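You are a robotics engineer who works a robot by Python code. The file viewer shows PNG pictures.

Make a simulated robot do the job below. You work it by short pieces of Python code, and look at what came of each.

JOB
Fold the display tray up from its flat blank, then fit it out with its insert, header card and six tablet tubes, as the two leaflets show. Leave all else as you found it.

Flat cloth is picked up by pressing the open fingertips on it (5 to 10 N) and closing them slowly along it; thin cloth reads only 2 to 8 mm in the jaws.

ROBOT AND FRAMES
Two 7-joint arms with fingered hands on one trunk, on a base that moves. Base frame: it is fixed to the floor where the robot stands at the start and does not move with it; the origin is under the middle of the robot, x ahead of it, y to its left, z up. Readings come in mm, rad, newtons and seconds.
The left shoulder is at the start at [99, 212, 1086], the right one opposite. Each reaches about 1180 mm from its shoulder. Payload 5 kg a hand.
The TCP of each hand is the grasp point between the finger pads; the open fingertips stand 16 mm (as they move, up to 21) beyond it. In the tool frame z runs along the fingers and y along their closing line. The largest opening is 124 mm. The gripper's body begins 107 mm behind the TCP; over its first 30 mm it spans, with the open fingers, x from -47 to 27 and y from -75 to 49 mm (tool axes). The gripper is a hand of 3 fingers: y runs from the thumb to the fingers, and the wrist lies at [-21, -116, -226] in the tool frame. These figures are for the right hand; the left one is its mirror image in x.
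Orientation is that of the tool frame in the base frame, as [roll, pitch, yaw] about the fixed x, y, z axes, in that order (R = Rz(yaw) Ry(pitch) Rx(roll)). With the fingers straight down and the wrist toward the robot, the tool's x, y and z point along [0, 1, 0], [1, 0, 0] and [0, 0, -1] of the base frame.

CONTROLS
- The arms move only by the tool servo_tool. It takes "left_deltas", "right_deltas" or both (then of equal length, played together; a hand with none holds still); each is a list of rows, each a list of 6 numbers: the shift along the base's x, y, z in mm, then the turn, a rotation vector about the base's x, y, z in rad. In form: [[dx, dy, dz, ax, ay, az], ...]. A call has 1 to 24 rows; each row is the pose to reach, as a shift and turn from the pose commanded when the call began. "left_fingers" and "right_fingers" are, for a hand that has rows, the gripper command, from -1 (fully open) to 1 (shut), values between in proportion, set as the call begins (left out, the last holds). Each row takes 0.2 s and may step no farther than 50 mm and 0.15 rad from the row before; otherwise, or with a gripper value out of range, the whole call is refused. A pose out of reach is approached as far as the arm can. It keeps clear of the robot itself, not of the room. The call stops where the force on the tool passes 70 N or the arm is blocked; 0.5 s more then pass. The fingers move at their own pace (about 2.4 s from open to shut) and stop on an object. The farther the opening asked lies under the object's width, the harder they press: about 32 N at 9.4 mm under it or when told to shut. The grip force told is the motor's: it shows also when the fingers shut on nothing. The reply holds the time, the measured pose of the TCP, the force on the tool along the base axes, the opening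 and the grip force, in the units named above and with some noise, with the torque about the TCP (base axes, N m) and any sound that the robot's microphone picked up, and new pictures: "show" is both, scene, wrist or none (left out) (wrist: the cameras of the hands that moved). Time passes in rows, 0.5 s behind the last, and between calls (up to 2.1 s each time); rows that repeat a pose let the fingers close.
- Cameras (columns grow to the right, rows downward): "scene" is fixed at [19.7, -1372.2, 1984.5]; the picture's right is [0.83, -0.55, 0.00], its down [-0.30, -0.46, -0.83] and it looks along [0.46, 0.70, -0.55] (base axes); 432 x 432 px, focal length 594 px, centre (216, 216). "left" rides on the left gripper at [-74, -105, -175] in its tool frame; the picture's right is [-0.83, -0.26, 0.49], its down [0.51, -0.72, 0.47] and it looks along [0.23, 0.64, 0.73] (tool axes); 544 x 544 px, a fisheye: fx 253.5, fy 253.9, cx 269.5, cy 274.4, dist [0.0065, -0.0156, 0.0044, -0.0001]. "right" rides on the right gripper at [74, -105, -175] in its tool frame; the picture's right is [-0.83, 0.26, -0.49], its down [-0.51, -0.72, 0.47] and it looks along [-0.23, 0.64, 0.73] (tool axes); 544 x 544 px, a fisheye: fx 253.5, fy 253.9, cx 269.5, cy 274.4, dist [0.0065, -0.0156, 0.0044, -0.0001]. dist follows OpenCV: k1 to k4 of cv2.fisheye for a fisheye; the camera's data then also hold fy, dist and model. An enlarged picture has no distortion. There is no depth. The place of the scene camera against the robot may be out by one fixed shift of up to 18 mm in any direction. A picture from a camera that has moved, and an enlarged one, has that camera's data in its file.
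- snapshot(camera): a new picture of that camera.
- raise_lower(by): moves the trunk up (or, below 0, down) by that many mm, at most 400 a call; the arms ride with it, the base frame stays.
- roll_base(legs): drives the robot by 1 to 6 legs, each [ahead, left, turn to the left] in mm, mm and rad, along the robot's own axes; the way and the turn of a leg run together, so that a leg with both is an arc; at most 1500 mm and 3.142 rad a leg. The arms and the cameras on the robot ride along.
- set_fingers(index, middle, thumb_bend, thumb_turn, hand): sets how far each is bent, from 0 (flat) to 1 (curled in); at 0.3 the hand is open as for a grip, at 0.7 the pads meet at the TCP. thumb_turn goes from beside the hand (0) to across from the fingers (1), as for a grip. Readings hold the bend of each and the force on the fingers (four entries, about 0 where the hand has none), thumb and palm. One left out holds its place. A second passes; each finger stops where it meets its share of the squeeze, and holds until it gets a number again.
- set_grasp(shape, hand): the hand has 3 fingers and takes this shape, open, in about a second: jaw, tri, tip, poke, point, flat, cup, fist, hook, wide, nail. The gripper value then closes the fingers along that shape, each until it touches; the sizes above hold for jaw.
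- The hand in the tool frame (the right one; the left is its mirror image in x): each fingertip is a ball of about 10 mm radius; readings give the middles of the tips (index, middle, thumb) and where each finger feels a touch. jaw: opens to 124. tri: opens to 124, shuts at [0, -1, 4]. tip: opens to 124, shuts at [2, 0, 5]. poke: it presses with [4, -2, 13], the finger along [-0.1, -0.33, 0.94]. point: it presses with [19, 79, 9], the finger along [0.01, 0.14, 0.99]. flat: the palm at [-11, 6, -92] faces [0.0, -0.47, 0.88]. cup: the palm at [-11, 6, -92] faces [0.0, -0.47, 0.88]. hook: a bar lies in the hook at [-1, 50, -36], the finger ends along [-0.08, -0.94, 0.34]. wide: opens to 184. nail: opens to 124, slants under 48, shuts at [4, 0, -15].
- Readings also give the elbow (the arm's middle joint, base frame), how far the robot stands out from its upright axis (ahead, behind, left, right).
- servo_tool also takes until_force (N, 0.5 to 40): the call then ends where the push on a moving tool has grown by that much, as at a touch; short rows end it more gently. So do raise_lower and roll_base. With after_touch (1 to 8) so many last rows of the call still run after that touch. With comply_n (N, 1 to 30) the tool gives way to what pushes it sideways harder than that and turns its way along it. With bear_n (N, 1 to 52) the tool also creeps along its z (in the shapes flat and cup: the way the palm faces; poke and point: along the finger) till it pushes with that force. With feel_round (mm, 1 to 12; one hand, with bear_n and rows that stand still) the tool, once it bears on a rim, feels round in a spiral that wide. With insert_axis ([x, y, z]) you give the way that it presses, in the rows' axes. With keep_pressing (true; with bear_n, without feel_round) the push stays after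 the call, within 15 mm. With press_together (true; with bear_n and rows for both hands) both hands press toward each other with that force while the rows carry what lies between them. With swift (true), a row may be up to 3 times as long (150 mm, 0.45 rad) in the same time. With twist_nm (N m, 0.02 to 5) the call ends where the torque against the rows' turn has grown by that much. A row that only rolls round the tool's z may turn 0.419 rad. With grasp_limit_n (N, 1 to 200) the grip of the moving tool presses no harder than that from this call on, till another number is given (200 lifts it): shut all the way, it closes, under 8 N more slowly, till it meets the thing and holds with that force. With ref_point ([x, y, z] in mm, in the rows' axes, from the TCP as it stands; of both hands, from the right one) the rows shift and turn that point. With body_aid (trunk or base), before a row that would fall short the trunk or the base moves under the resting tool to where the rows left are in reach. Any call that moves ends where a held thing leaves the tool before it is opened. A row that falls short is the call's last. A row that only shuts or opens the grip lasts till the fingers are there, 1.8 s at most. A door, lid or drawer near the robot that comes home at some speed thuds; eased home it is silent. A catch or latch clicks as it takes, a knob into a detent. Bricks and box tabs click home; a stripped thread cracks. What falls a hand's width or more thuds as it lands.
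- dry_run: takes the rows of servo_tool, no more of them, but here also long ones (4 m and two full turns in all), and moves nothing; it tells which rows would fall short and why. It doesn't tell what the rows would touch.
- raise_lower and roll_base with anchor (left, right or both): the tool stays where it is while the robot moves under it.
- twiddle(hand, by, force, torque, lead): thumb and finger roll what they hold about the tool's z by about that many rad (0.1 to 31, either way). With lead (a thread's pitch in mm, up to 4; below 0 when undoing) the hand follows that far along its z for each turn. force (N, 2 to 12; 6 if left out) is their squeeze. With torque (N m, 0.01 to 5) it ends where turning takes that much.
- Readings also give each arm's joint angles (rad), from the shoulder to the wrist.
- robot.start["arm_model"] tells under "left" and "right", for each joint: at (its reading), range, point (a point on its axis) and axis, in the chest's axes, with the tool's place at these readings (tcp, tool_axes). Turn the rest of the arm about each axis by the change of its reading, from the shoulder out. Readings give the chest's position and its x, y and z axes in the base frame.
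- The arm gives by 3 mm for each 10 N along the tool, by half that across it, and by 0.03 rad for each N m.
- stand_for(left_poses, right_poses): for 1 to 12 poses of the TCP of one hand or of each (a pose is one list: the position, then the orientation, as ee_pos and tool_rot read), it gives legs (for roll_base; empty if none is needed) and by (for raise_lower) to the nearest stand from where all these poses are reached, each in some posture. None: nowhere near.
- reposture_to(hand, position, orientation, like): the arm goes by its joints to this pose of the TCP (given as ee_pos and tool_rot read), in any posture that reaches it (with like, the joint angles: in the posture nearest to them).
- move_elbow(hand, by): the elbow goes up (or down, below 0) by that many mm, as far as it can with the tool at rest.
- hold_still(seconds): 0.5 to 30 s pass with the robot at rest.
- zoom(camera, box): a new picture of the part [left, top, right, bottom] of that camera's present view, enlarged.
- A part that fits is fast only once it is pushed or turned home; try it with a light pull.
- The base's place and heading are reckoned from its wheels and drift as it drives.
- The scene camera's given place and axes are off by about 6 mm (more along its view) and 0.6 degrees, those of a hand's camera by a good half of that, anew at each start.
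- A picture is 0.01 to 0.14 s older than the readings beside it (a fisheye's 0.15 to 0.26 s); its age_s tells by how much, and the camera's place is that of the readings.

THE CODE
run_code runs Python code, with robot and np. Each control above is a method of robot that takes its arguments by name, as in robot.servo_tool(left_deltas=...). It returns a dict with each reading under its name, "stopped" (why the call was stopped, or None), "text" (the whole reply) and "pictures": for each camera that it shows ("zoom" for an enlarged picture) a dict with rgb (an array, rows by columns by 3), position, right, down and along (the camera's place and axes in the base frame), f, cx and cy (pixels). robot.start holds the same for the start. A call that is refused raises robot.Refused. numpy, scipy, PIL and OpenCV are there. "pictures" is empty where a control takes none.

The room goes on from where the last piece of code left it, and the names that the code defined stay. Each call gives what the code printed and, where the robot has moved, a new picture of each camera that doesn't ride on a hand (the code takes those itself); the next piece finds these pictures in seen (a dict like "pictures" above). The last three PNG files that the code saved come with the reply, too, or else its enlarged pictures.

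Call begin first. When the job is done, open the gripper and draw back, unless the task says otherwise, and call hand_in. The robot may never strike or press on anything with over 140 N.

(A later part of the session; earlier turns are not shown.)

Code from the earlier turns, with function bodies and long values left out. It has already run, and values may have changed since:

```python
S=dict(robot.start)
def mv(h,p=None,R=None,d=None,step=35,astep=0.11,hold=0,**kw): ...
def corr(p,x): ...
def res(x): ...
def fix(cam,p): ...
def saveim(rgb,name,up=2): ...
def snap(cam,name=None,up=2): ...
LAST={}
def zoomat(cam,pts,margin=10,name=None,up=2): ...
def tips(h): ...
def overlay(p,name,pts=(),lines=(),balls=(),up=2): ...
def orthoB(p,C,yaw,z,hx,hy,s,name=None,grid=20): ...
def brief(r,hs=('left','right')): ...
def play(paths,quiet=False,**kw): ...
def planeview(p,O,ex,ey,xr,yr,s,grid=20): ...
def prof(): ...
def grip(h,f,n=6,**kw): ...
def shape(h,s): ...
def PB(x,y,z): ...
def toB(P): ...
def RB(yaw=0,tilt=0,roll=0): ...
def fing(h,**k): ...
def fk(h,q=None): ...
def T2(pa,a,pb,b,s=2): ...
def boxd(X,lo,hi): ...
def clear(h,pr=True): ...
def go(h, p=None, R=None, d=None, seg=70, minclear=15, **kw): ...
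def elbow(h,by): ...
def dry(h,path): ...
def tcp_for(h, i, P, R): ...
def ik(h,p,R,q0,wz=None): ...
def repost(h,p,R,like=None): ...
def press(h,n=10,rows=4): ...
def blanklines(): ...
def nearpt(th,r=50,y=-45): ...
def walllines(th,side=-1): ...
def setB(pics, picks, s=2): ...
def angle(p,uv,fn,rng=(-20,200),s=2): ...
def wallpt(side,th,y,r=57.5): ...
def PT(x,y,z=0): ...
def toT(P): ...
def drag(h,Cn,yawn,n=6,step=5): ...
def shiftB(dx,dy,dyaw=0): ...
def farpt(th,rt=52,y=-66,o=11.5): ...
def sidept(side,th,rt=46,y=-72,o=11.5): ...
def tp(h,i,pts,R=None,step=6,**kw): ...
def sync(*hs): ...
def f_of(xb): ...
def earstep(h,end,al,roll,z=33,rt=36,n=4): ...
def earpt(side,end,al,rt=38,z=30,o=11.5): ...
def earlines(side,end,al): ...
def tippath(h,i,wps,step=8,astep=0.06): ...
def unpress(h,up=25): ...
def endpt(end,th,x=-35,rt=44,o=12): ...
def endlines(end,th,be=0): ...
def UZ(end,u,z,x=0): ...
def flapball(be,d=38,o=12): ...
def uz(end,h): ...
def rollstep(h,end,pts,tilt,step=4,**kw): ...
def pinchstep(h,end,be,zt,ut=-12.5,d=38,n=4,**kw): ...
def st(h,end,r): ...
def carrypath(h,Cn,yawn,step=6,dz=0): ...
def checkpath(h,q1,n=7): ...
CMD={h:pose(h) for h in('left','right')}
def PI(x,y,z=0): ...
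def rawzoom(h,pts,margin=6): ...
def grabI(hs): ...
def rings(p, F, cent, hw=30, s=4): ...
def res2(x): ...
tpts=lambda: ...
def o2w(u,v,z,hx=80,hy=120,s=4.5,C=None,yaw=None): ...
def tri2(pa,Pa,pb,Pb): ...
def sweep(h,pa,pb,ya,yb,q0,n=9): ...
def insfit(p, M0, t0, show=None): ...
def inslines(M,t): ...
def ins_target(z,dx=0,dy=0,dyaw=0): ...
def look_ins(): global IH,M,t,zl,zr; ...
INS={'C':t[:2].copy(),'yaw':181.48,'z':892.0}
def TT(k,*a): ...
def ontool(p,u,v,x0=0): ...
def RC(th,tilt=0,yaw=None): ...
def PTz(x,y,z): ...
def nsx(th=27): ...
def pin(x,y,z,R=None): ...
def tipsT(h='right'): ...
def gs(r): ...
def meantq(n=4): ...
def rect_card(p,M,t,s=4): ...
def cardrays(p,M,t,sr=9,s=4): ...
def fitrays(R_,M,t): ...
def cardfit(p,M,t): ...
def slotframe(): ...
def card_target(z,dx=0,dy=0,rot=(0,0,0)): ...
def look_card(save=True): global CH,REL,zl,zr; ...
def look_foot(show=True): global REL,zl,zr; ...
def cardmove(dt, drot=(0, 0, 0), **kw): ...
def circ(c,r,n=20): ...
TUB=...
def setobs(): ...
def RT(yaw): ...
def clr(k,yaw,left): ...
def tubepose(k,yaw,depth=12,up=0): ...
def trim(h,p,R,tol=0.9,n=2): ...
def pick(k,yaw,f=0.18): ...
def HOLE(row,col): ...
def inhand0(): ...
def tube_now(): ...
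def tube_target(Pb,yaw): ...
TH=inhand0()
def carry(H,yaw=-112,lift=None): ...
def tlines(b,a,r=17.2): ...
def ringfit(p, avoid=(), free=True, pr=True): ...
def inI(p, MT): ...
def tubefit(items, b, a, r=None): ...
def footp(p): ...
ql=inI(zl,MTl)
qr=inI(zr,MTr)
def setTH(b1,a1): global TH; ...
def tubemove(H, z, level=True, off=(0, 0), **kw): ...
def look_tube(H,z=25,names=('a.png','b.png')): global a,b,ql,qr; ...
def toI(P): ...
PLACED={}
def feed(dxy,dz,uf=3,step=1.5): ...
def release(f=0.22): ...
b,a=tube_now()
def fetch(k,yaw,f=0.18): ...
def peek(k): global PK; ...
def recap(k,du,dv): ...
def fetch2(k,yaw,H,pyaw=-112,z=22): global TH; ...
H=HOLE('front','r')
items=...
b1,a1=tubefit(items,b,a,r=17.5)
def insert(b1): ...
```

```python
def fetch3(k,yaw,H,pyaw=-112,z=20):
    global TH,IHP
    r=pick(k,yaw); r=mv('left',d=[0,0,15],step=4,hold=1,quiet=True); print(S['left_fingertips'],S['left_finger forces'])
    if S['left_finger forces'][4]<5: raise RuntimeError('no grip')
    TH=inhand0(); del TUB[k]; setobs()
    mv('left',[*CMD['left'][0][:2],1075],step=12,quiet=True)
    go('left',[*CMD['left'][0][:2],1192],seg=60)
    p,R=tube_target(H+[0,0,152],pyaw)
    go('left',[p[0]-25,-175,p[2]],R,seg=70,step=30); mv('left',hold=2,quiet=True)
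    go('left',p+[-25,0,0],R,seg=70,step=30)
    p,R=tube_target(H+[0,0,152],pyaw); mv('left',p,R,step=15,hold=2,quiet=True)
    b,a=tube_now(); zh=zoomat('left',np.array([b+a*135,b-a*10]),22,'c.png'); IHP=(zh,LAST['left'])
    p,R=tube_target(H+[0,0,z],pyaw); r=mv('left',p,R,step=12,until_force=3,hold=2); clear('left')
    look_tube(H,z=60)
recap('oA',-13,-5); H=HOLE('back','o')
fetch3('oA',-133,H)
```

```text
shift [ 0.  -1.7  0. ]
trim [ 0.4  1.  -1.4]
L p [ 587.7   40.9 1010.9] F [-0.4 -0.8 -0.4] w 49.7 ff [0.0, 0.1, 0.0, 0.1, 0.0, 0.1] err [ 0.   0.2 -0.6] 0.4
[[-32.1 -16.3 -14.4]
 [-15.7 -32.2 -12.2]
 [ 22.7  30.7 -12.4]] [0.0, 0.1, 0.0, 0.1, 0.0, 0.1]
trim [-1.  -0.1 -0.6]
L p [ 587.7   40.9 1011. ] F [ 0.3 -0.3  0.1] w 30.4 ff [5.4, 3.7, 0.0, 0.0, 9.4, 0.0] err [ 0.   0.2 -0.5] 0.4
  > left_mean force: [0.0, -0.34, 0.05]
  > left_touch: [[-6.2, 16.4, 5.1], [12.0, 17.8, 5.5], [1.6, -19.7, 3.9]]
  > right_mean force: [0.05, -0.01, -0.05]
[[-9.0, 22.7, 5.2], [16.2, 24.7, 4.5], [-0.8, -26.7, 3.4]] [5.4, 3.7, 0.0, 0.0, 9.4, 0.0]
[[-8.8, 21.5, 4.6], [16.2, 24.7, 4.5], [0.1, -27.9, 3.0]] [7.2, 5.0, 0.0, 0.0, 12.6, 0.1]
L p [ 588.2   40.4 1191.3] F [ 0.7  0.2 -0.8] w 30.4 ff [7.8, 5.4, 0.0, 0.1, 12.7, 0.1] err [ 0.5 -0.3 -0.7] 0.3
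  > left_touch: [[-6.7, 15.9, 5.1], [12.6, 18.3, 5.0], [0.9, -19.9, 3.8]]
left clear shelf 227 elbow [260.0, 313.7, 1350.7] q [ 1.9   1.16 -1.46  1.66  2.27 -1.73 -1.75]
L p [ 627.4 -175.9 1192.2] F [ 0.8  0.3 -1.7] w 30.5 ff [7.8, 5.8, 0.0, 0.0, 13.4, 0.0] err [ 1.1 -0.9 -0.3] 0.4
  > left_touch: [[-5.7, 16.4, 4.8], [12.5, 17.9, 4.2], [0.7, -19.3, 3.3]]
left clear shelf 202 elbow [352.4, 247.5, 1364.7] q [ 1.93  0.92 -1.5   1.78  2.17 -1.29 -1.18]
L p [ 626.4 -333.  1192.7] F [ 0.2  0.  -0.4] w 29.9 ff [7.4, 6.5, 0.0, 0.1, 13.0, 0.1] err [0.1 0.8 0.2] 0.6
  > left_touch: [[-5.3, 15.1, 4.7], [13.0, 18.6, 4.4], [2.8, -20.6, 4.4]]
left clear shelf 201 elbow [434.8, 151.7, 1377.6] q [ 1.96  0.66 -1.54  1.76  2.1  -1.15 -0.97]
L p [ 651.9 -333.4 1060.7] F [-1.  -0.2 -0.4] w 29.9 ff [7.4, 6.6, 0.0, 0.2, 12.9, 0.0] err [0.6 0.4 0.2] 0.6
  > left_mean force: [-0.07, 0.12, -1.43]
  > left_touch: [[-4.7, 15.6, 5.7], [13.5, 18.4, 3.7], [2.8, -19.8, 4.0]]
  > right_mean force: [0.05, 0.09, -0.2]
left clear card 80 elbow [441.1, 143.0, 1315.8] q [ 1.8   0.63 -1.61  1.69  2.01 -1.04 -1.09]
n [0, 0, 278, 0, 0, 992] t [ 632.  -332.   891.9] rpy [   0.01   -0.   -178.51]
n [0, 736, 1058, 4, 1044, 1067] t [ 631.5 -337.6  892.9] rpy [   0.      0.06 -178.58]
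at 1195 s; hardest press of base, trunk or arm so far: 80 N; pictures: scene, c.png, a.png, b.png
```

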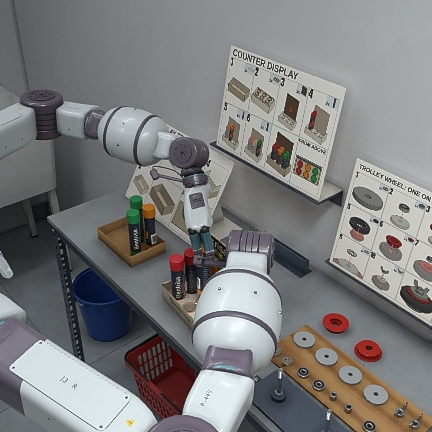

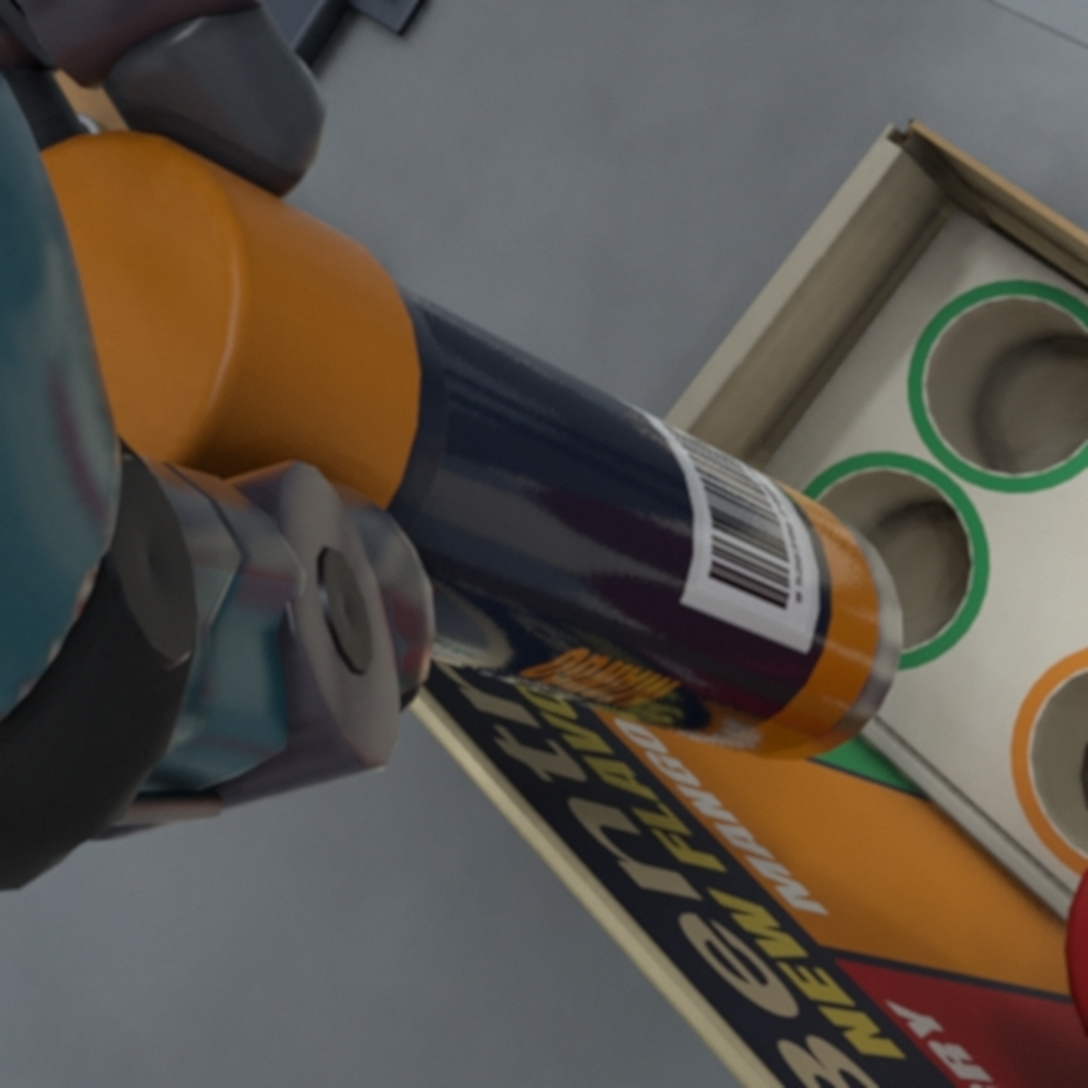

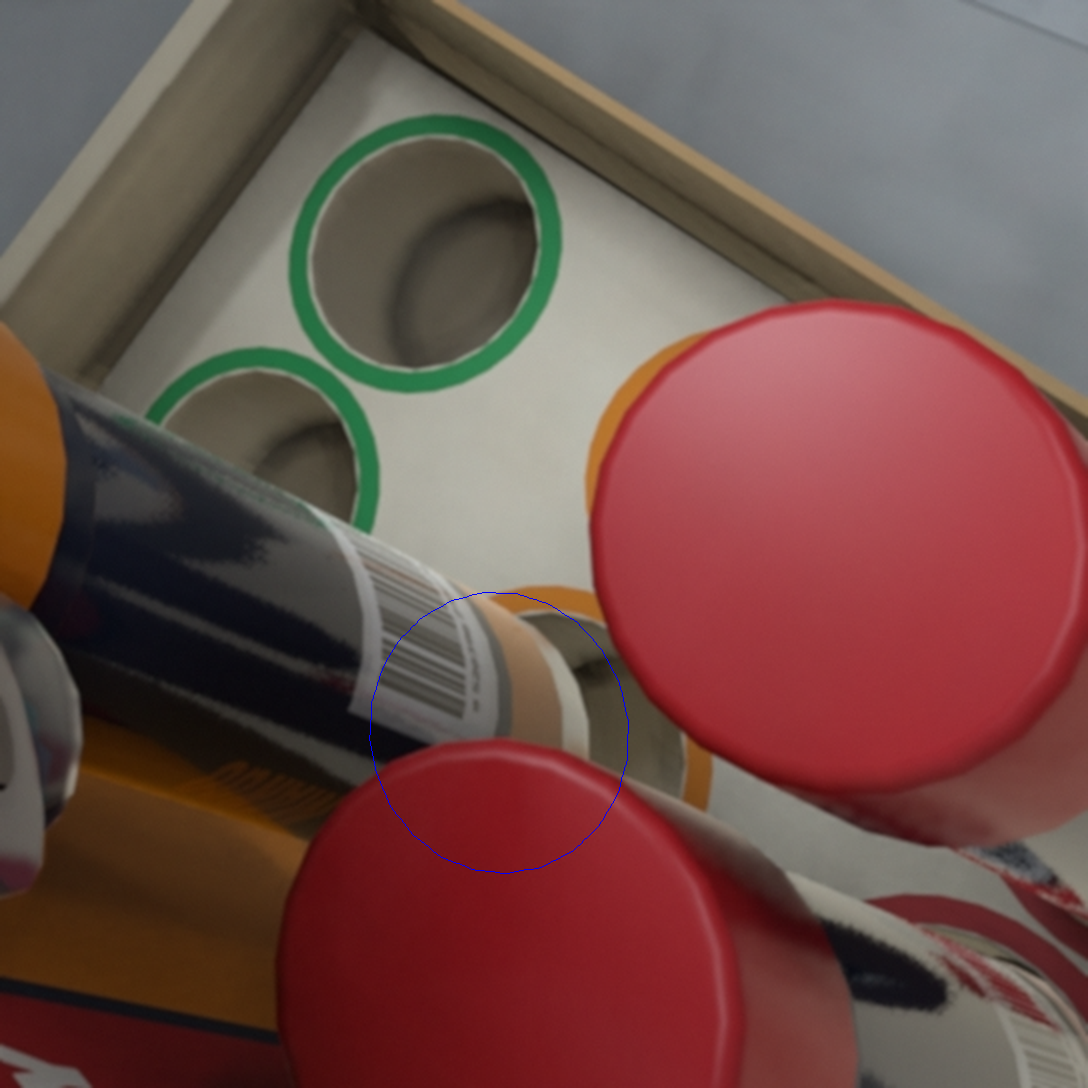

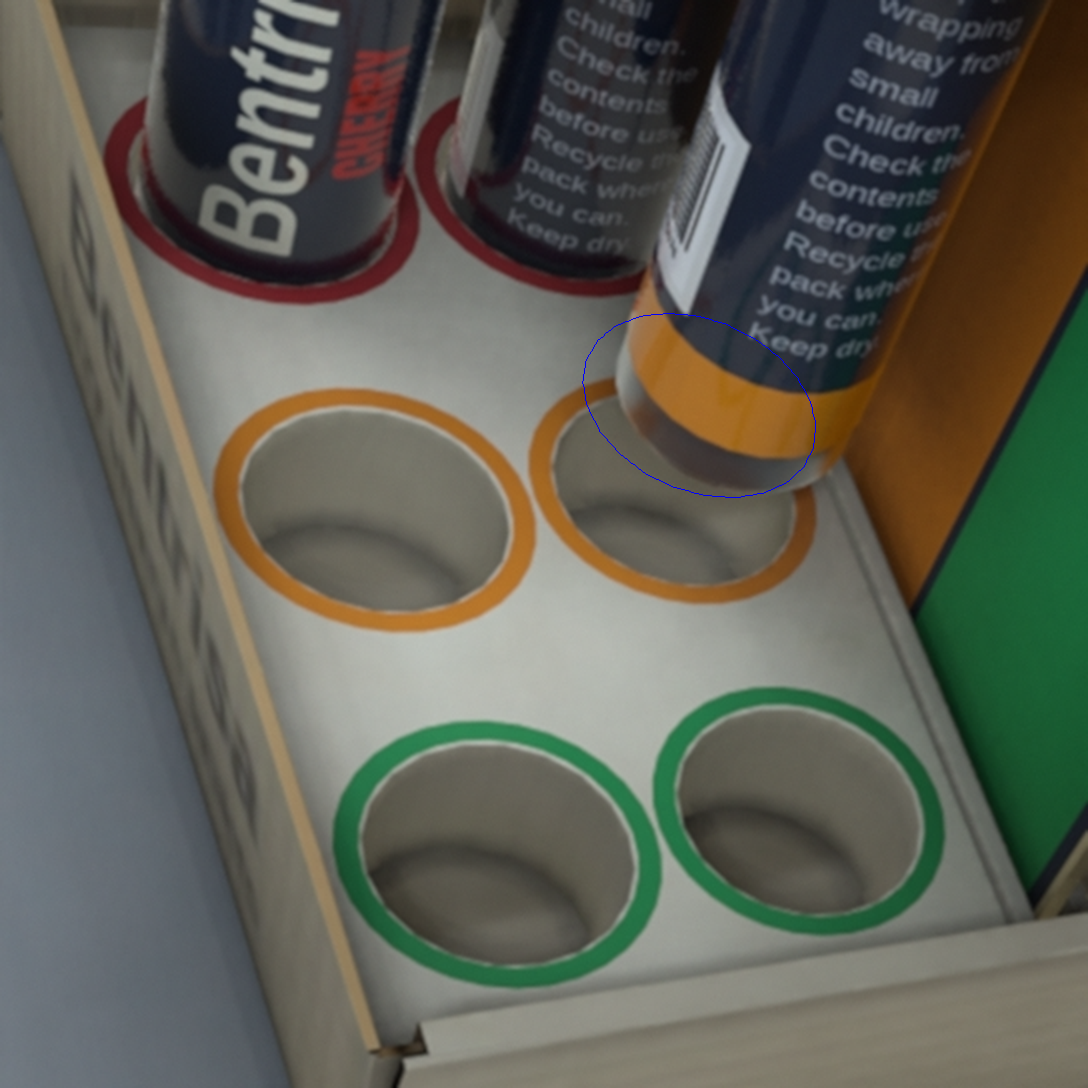

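```python
def Fm(p): return np.stack([p['right'],p['down'],p['along']],1).astype(float)
def look_tube(H,z=25,names=('a.png','b.png')):
    global ql,qr,qh,b,a
    b,a=tube_now(); j=round(toI(H)[1]/60)*60; ys=(j-24,j+84) if j<30 else (j-84,j+24)
    P=np.array([b+a*z]+[PI(x,y,0) for x in(-46,47) for y in ys])
    zl=zoomat('left',P,2); sl=LAST['left']; zr=zoomat('right',P,2); av=[(b,a)]+list(PLACED.values())
    MT=ringfit(zl,av); ql=inI(zl,MT); qr=inI(zr,ringfit(zr,av))
    zh,s0=IHP; Q_=Fm(sl)@Fm(s0).T; q=dict(zh); q['position']=np.array(sl['position'])+Q_@(np.array(zh['position'])-s0['position'])
    for k in('right','down','along'): q[k]=Q_@np.array(zh[k])
    qh=inI(q,MT)
    for q,n in zip((ql,qr),names): overlay(q,n,lines=tlines(b,a,17.4)[:24])
look_tube(H,z=60)
HI=lambda: [(qh,k,v) for k,v in HP]
HP=[('foot',[(860,535),(888,572),(902,620),(898,670),(878,712),(845,742),(808,757)]),('side',[(410,292),(630,404),(800,490),(450,668),(600,710),(750,755)]),('cap',[(395,285),(414,330),(420,390),(410,455),(388,505)])]
items=HI()+[(ql,'foot',[(540,632),(565,662),(583,705),(589,750)]),(ql,'side',[(60,375),(305,502),(470,592)]),
 (qr,'foot',[(616,378),(625,412),(655,452),(700,479),(755,493),(800,488),(830,470)]),(qr,'side',[(738,15),(690,150),(645,275),(625,335),(1030,30),(880,378)])]
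b1,a1=tubefit(items,b,a,r=17.5); print(b1-H,a1.round(3)); setTH(b1,a1)
r=tubemove(H,12,step=5,hold=1); r=tubemove(H,4,step=3,hold=3,until_force=2,ff=0.6)
look_tube(H)
```

```text
n [0, 0, 275, 0, 0, 994] t [ 632.  -331.9  891.9] rpy [   0.01   -0.   -178.5 ]
n [0, 736, 1060, 5, 1040, 1069] t [ 631.5 -337.6  892.9] rpy [  -0.01    0.06 -178.56]
r 17.0 res [-0.3 -0.1  0.   0.1  0.1 -0.1 -0.1 -0.1  0.2  0.6  0.5  0.1  0.  -0.   0.1  0.   0.  -0.1 -0.1 -0.1 -0.1  0.1  0.1  0.2 -0.2  0.  -0.   0.2 -0.   0.   0.
 -0.1 -0.4 -0.1  0.2  0.2 -0.4  0.3]
[ 3.17 -1.15 23.94] [-0.    0.01  1.  ]
L p [ 649.3 -332.  1049.1] F [ 0.1  0.4 -2. ] w 29.9 ff [7.4, 6.6, 0.1, 0.0, 12.9, 0.0] err [0.1 1.  0.3] 0.2
  > left_touch: [[-5.2, 16.1, 4.7], [13.2, 18.1, 4.2], [1.7, -21.1, 3.7]]
foot [-0.3  0.8 12.3] lean [0. 0.]
L p [ 650.7 -332.7 1040.5] F [ 0.3 -0.5 -1.5] w 29.9 ff [7.4, 6.6, 0.0, 0.0, 12.8, 0.0] err [ 1.5  0.8 -0.1] 0.2
  > left_mean force: [0.16, -0.05, -1.5]
  > left_touch: [[-5.0, 15.5, 5.1], [13.0, 18.2, 4.0], [2.4, -19.7, 4.3]]
  > right_mean force: [0.11, 0.01, -0.05]
foot [1.1 0.1 3.7] lean [0. 0.]
n [0, 0, 293, 0, 0, 999] t [ 633.3 -333.2  891.8] rpy [   0.01    0.   -178.37]
n [0, 409, 1091, 0, 1066, 1103] t [ 631.3 -337.8  892.8] rpy [   0.03    0.01 -178.61]
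at 1197 s; hardest press of base, trunk or arm so far: 80 N; pictures: scene, a.png, b.png
```

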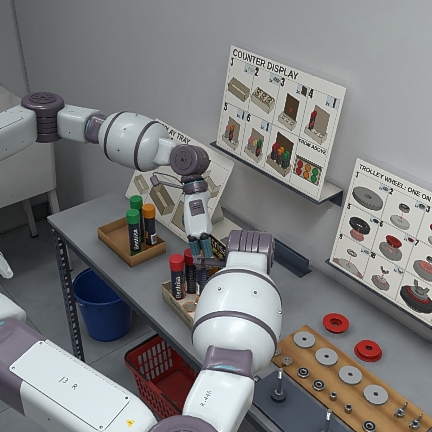

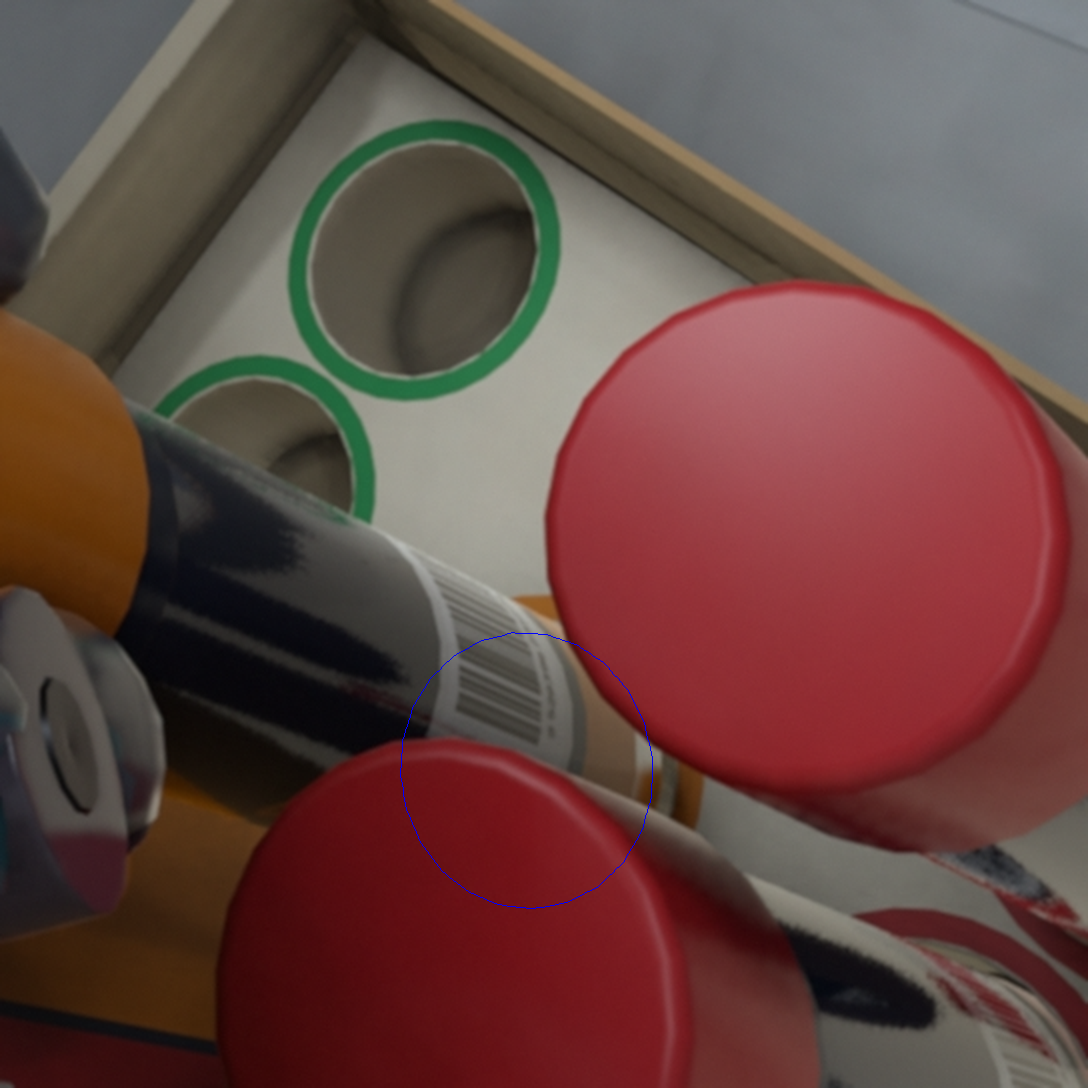

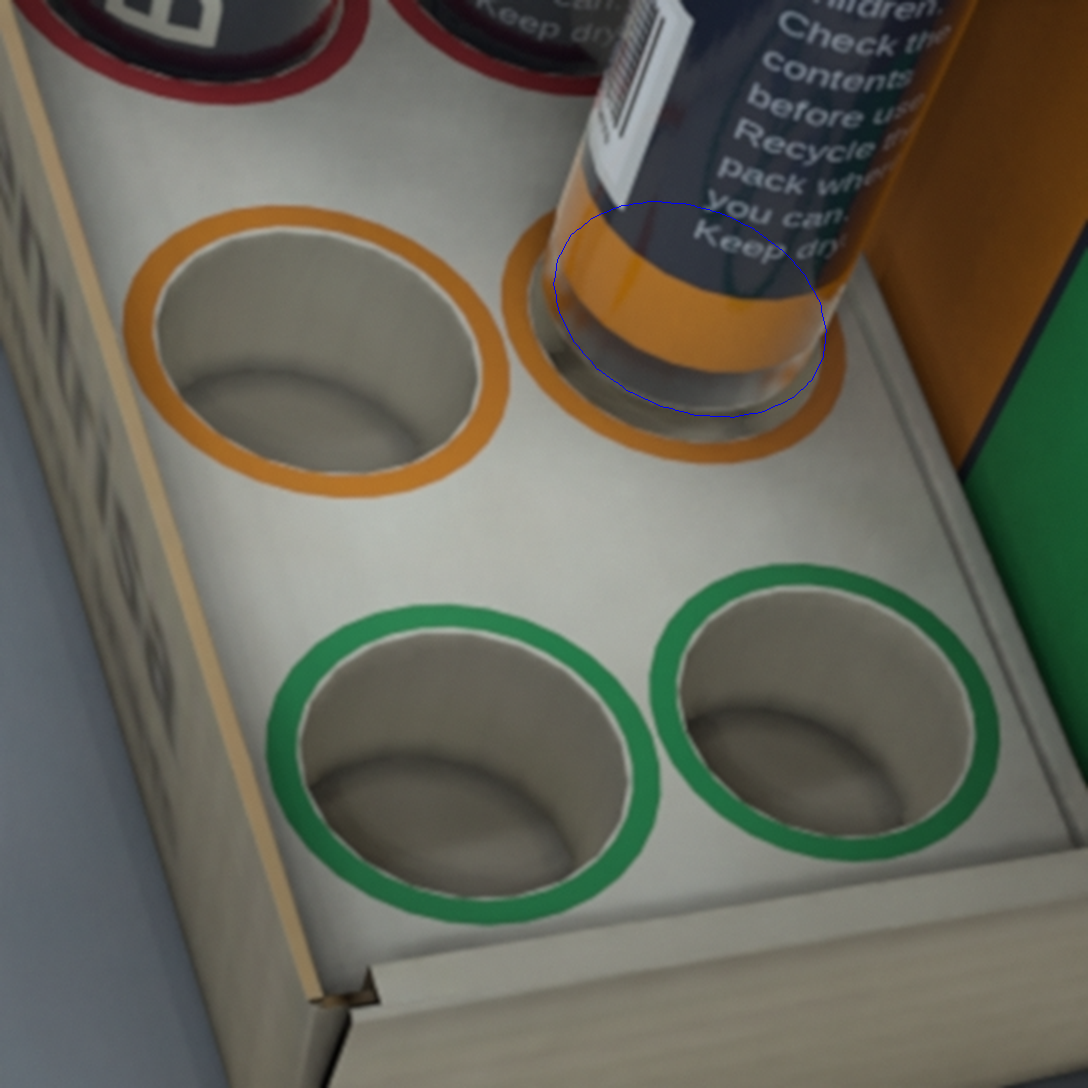

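```python
items=HI()+[(qr,'foot',[(543,290),(555,330),(590,372),(645,405),(710,420),(770,410),(808,380)]),(qr,'side',[(625,15),(585,135),(550,235),(972,15),(860,260)])]
b1,a1=tubefit(items,b,a,r=17.5); print(b1-H,a1.round(3)); setTH(b1,a1)
insert(b1)
zoomat('right',np.array([H+[0,0,170],H+[-45,60,120],H]),12,'c.png');
```

```text
r 17.0 res [-0.3 -0.1  0.   0.1  0.1 -0.  -0.1  0.   0.3  0.6  0.7  0.3  0.1 -0.   0.1 -0.  -0.  -0.2 -0.  -0.  -0.1 -0.1  0.2  0.4  0.5  0.7  0.5  0.5  0.   0. ]
[-0.08  0.36  3.22] [ 0.01 -0.    1.  ]
L p [ 649.9 -333.  1030.8] F [-0.3 -0.5 -0.7] w 30.0 ff [7.8, 5.6, 0.1, 0.0, 13.1, 0.0] err [0.7 0.9 0.4] 0.2
  > left_touch: [[-4.8, 16.6, 5.2], [12.7, 18.5, 3.7], [1.4, -20.2, 3.7]]
foot [-0.9  0.1 -6.5] lean [ 0.01 -0.  ] [7.8, 5.6, 0.1, 0.0, 13.1, 0.0]
L p [ 650.6 -333.3 1010.1] F [-0.1 -0.2 -0.2] w 30.0 ff [7.9, 5.7, 0.0, 0.0, 13.7, 0.1] err [1.  0.6 8.2] 0.2
STOPPED stopped in row 14 (left hand): the force on the tool changed by as much as was asked; the commanded pose now lies on the row's line, as far along as the tool got
  > left_touch: [[-5.0, 15.0, 5.4], [12.9, 17.3, 3.4], [2.0, -20.5, 3.9]]
  > stopped in row 14 (left hand): the force on the tool changed by as much as was asked; the commanded pose now lies on the row's line, as far along as the tool got
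foot [ -0.2  -0.2 -27.2] lean [ 0.01 -0.  ] [7.9, 5.7, 0.0, 0.0, 13.7, 0.1]
n [0, 0, 305, 0, 0, 663] t [ 631.8 -332.8  892.6] rpy [   0.02   -0.   -178.43]
n [0, 14, 1095, 0, 875, 1106] t [ 631.3 -337.3  893.6] rpy [  -0.04    0.03 -178.51]
at 1202 s; hardest press of base, trunk or arm so far: 80 N; pictures: scene, a.png, b.png, c.png
```

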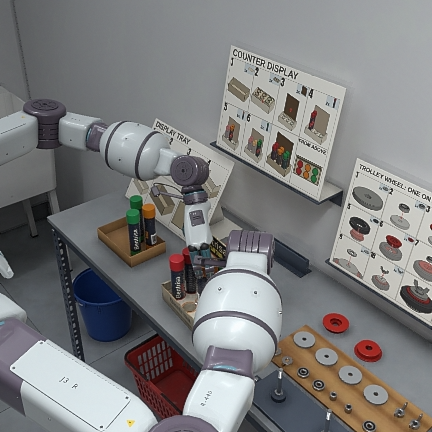

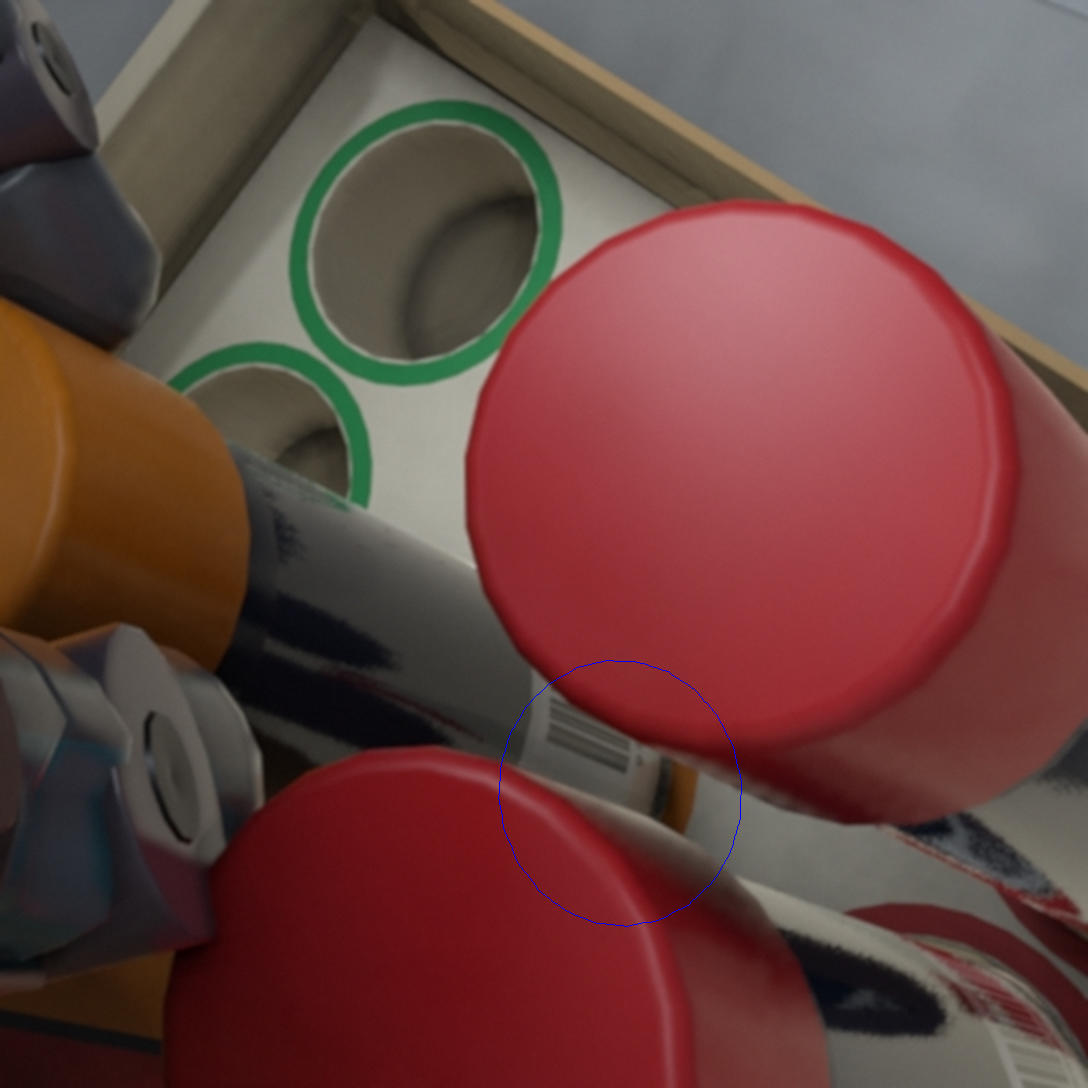

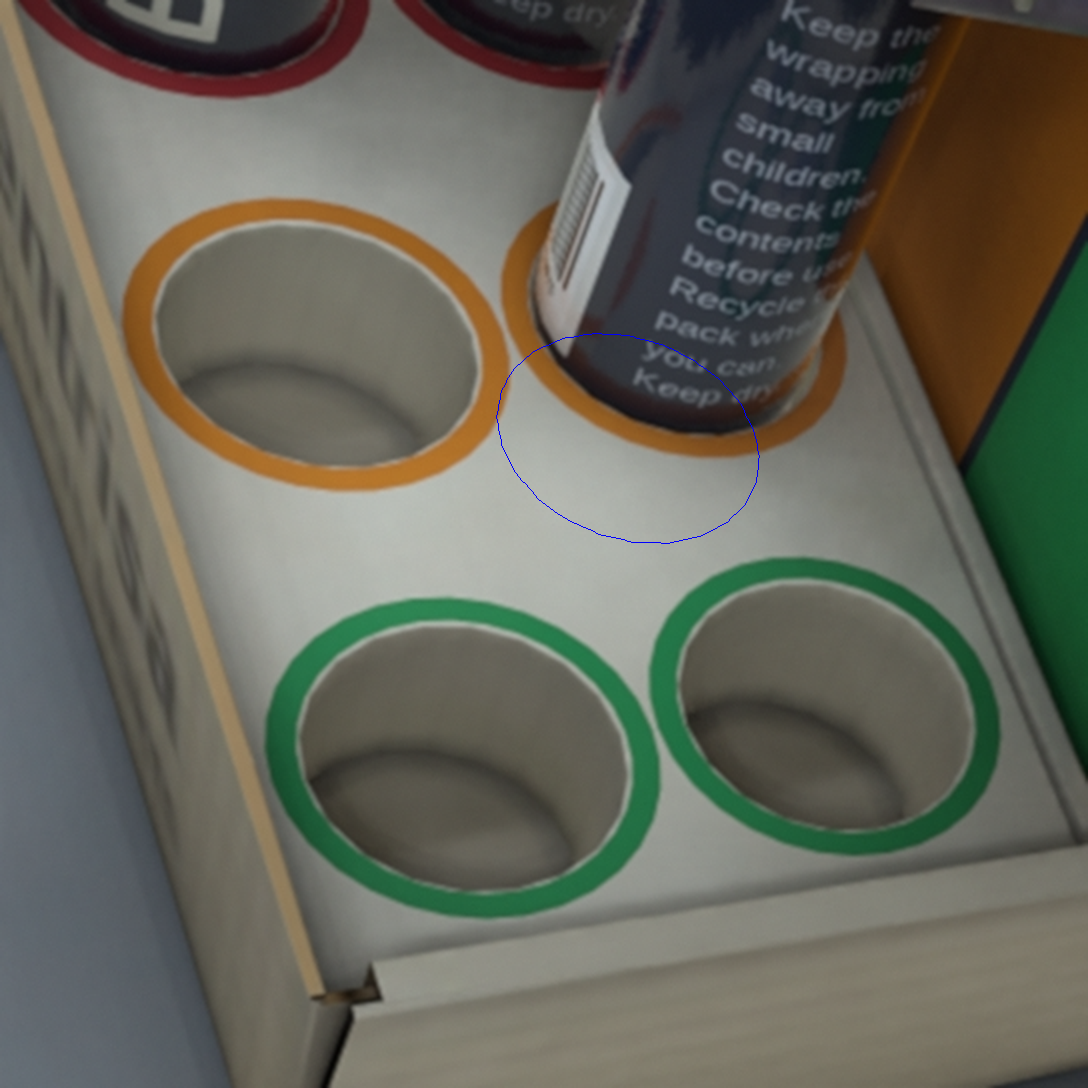

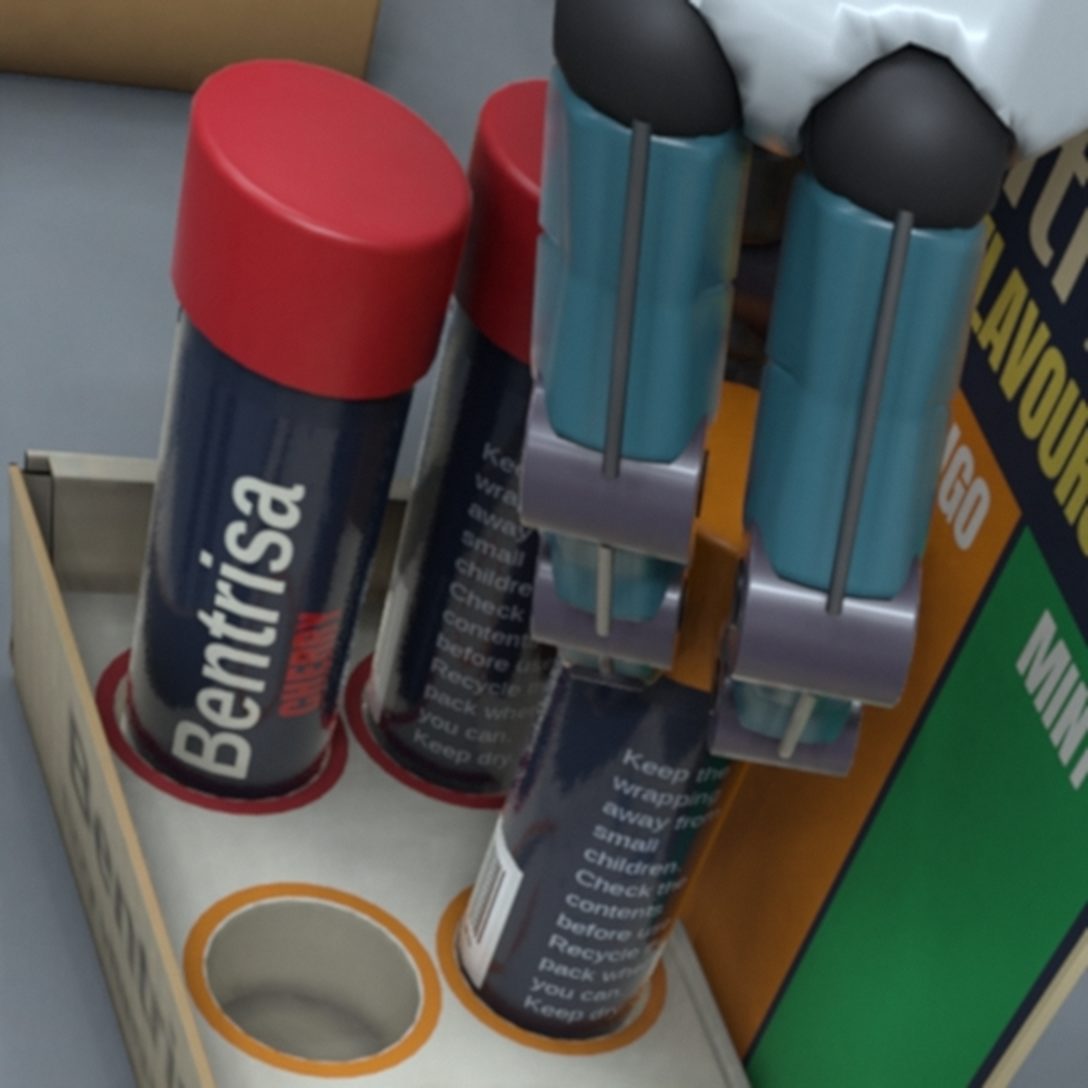

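```python
release(0.29); PLACED['ob']=(H-[0,0,30],np.array([0,0,1.])); INS['C']=np.array([631.4,-337.5]); INS['yaw']=181.45
print([(y,round(clr('oB',y,list(TUB)))) for y in range(-130,-30,6)])
fetch('oB',-55,f=0.2)
```

```text
[[-8.8, 32.2, 4.2], [15.7, 32.3, 5.0], [-0.5, -33.6, 4.0]] [0.1, 0.0, 0.0, 0.1, 1.4, 0.1]
L p [ 626.4 -332.3 1098.9] F [ 0.2 -0.2 -0.3] w 46.1 ff [0.1, 0.1, 0.0, 0.0, 0.0, 0.0] err [ 1.1  1.  -1.2] 0.2
[(-130, -1), (-124, 2), (-118, 6), (-112, 6), (-106, 3), (-100, 1), (-94, 0), (-88, -1), (-82, -1), (-76, 0), (-70, 2), (-64, 5), (-58, 8), (-52, 9), (-46, 6), (-40, 2), (-34, -2)]
L p [ 615.8 -331.2 1127.1] F [ 1.1 -0.5  0.4] w 49.5 ff [0.1, 0.0, 0.0, 0.0, 0.0, 0.0] err [ 0.5  2.1 -2.9] 0.2
left clear card 150 elbow [430.2, 164.8, 1345.3] q [ 1.87  0.68 -1.56  1.8   2.03 -1.09 -0.98]
L p [ 656.6  -12.8 1095.7] F [-0.1  1.   1.2] w 49.7 ff [0.1, 0.0, 0.1, 0.1, 0.0, 0.1] err [-2.2  2.7 -0.8] 0.4
left clear tubegB 198 elbow [225.0, 333.0, 1344.8] q [ 1.93  1.25 -1.68  1.94  1.65 -0.87 -0.33]
at 1216 s; hardest press of base, trunk or arm so far: 80 N; pictures: scene, a.png, b.png
```

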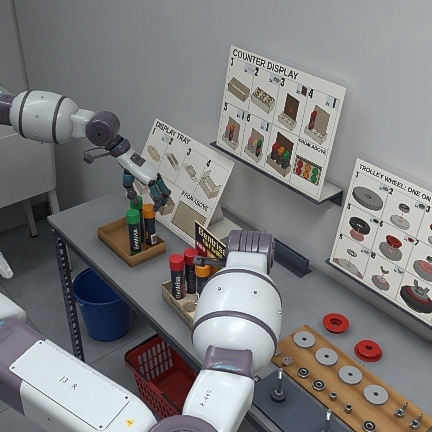

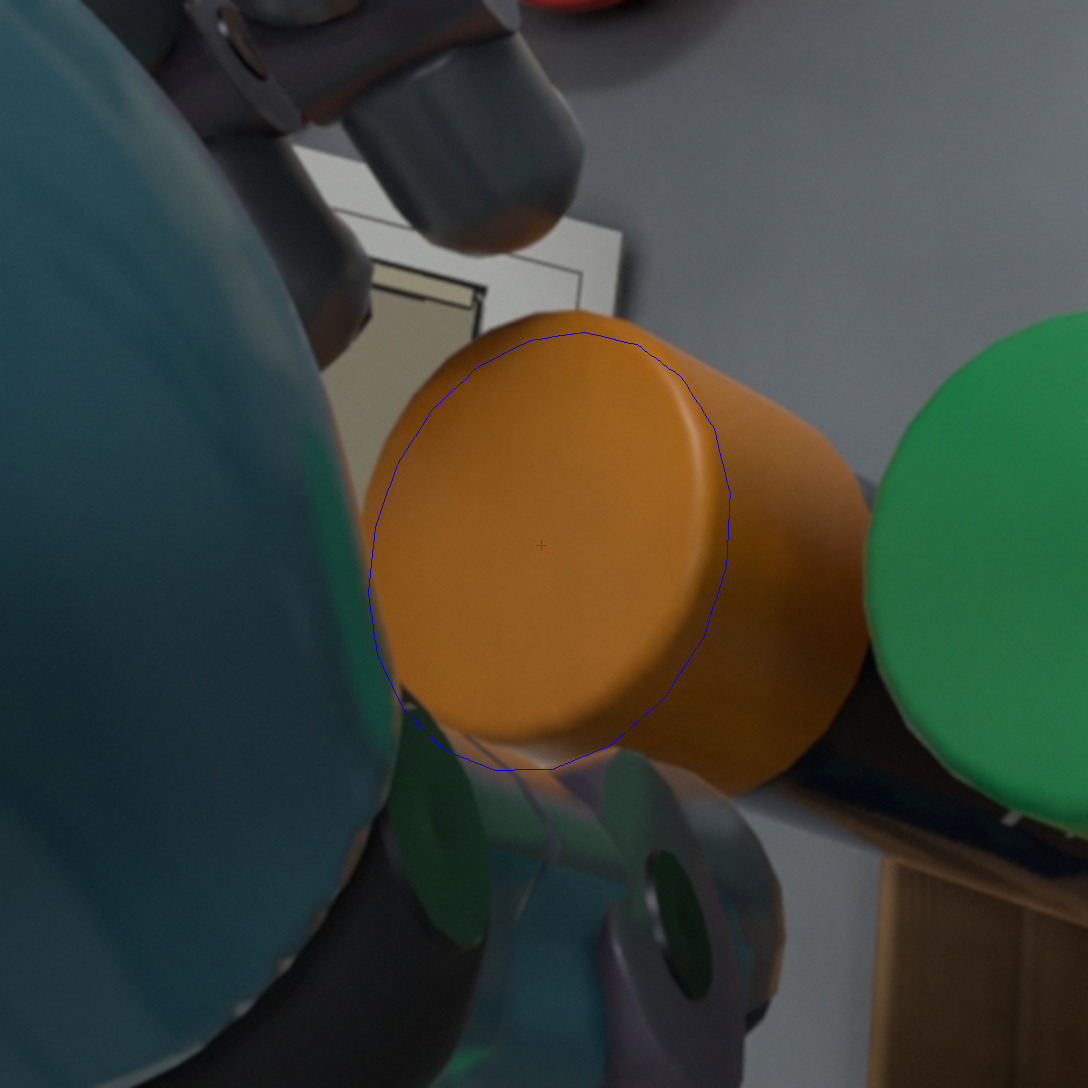

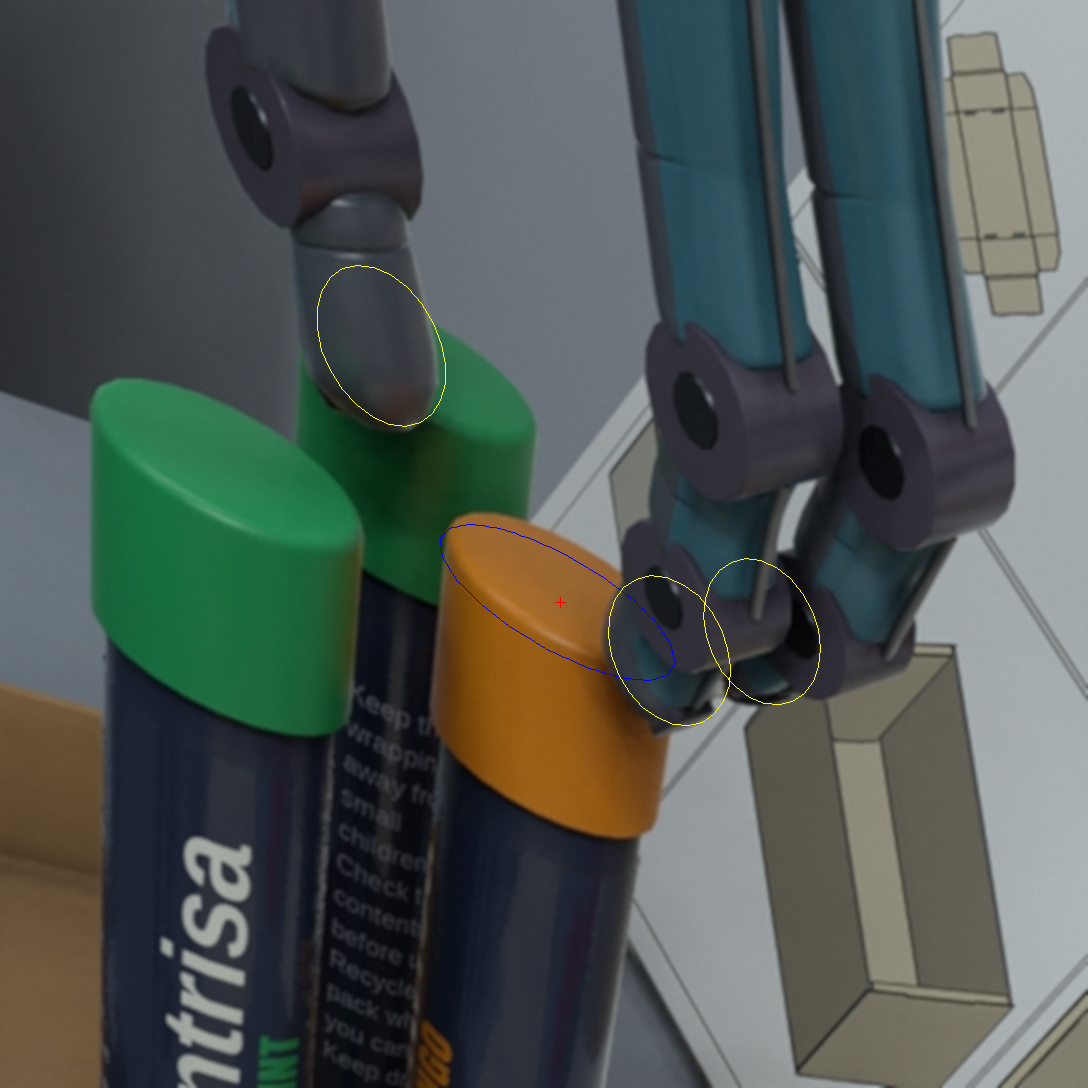

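```python
recap('oB',-7,-22); H=HOLE('front','o')
fetch3('oB',-55,H,pyaw=-121)
```

```text
shift [ 1.3 -1.9  0. ]
trim [-1.1 -1.7 -1.1]
L p [ 659.6  -19.8 1010.1] F [-0.1  0.5  0. ] w 49.5 ff [0.0, 0.1, 0.0, 0.1, 0.1, 0.0] err [ 0.1 -0.7 -2.1] 0.3
[[  8.5 -36.5 -15.4]
 [ 29.3 -22.9 -12.8]
 [-24.9  26.2 -13.1]] [0.0, 0.1, 0.0, 0.1, 0.1, 0.0]
trim [-0.2  1.   0.1]
L p [ 659.8  -15.4 1012.2] F [-0.3 -0.9 -0.9] w 31.8 ff [5.9, 3.8, 0.1, 0.0, 9.1, 0.0] err [-0.1  1.5 -1.2] 0.2
  > left_mean force: [0.21, -0.17, 0.04]
  > left_touch: [[-4.5, 18.2, 5.1], [13.0, 19.0, 4.1], [1.5, -17.4, 3.4]]
  > right_mean force: [0.08, 0.1, -0.01]
[[-7.6, 24.2, 4.9], [15.8, 25.9, 4.9], [-0.1, -26.6, 3.4]] [5.9, 3.8, 0.1, 0.0, 9.1, 0.0]
[[-9.5, 24.1, 5.0], [15.8, 25.9, 4.9], [-0.1, -26.6, 3.4]] [7.5, 4.9, 0.1, 0.0, 12.7, 0.0]
L p [ 659.4  -15.2 1190.9] F [ 0.3  0.  -1.3] w 31.8 ff [7.6, 4.7, 0.0, 0.0, 12.8, 0.1] err [-0.5  1.7 -1.1] 0.2
  > left_touch: [[-5.2, 17.8, 5.0], [12.9, 19.1, 4.7], [1.0, -18.2, 2.9]]
left clear shelf 257 elbow [228.3, 329.3, 1370.6] q [ 2.05  1.23 -1.63  1.93  1.74 -1.01 -0.32]
L p [ 582.7 -175.3 1190.9] F [-0.1 -0.8 -2.1] w 30.1 ff [7.8, 5.6, 0.0, 0.0, 12.7, 0.1] err [ 1.6 -0.3 -1.6] 0.4
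  > left_touch: [[-5.6, 17.9, 4.3], [12.1, 19.2, 3.4], [0.5, -18.2, 3.9]]
left clear shelf 230 elbow [346.3, 258.2, 1365.5] q [ 1.95  0.95 -1.51  1.87  2.22 -1.34 -1.27]
L p [ 582.3 -335.1 1190. ] F [-0.5  0.  -0.9] w 29.9 ff [7.4, 6.4, 0.0, 0.0, 12.4, 0.0] err [ 1.2 -0.4 -2.5] 0.4
  > left_touch: [[-5.1, 17.7, 5.4], [12.0, 19.5, 3.9], [-0.1, -18.2, 4.5]]
left clear card 218 elbow [428.6, 155.2, 1381.3] q [ 1.97  0.67 -1.54  1.84  2.16 -1.18 -1.06]
L p [ 605.4 -334.9 1057.9] F [-0.2 -0.1 -1.6] w 29.9 ff [7.0, 6.4, 0.0, 0.1, 12.6, 0.0] err [-0.7 -0.2 -2.6] 0.4
  > left_mean force: [0.16, 0.08, -1.67]
  > left_touch: [[-4.4, 19.0, 4.6], [13.1, 18.7, 4.3], [1.5, -18.7, 4.3]]
  > right_mean force: [-0.52, -0.05, -0.3]
left clear card 85 elbow [433.8, 153.0, 1313.5] q [ 1.8   0.65 -1.61  1.78  2.04 -1.08 -1.18]
n [0, 0, 4, 0, 80, 0] t [ 631.1 -333.3  892. ] rpy [  0.    -0.   177.26]
n [0, 0, 1067, 15, 579, 1072] t [ 630.7 -336.7  892.7] rpy [  -0.03    0.   -178.72]
at 1242 s; hardest press of base, trunk or arm so far: 80 N; pictures: scene, c.png, a.png, b.png
```

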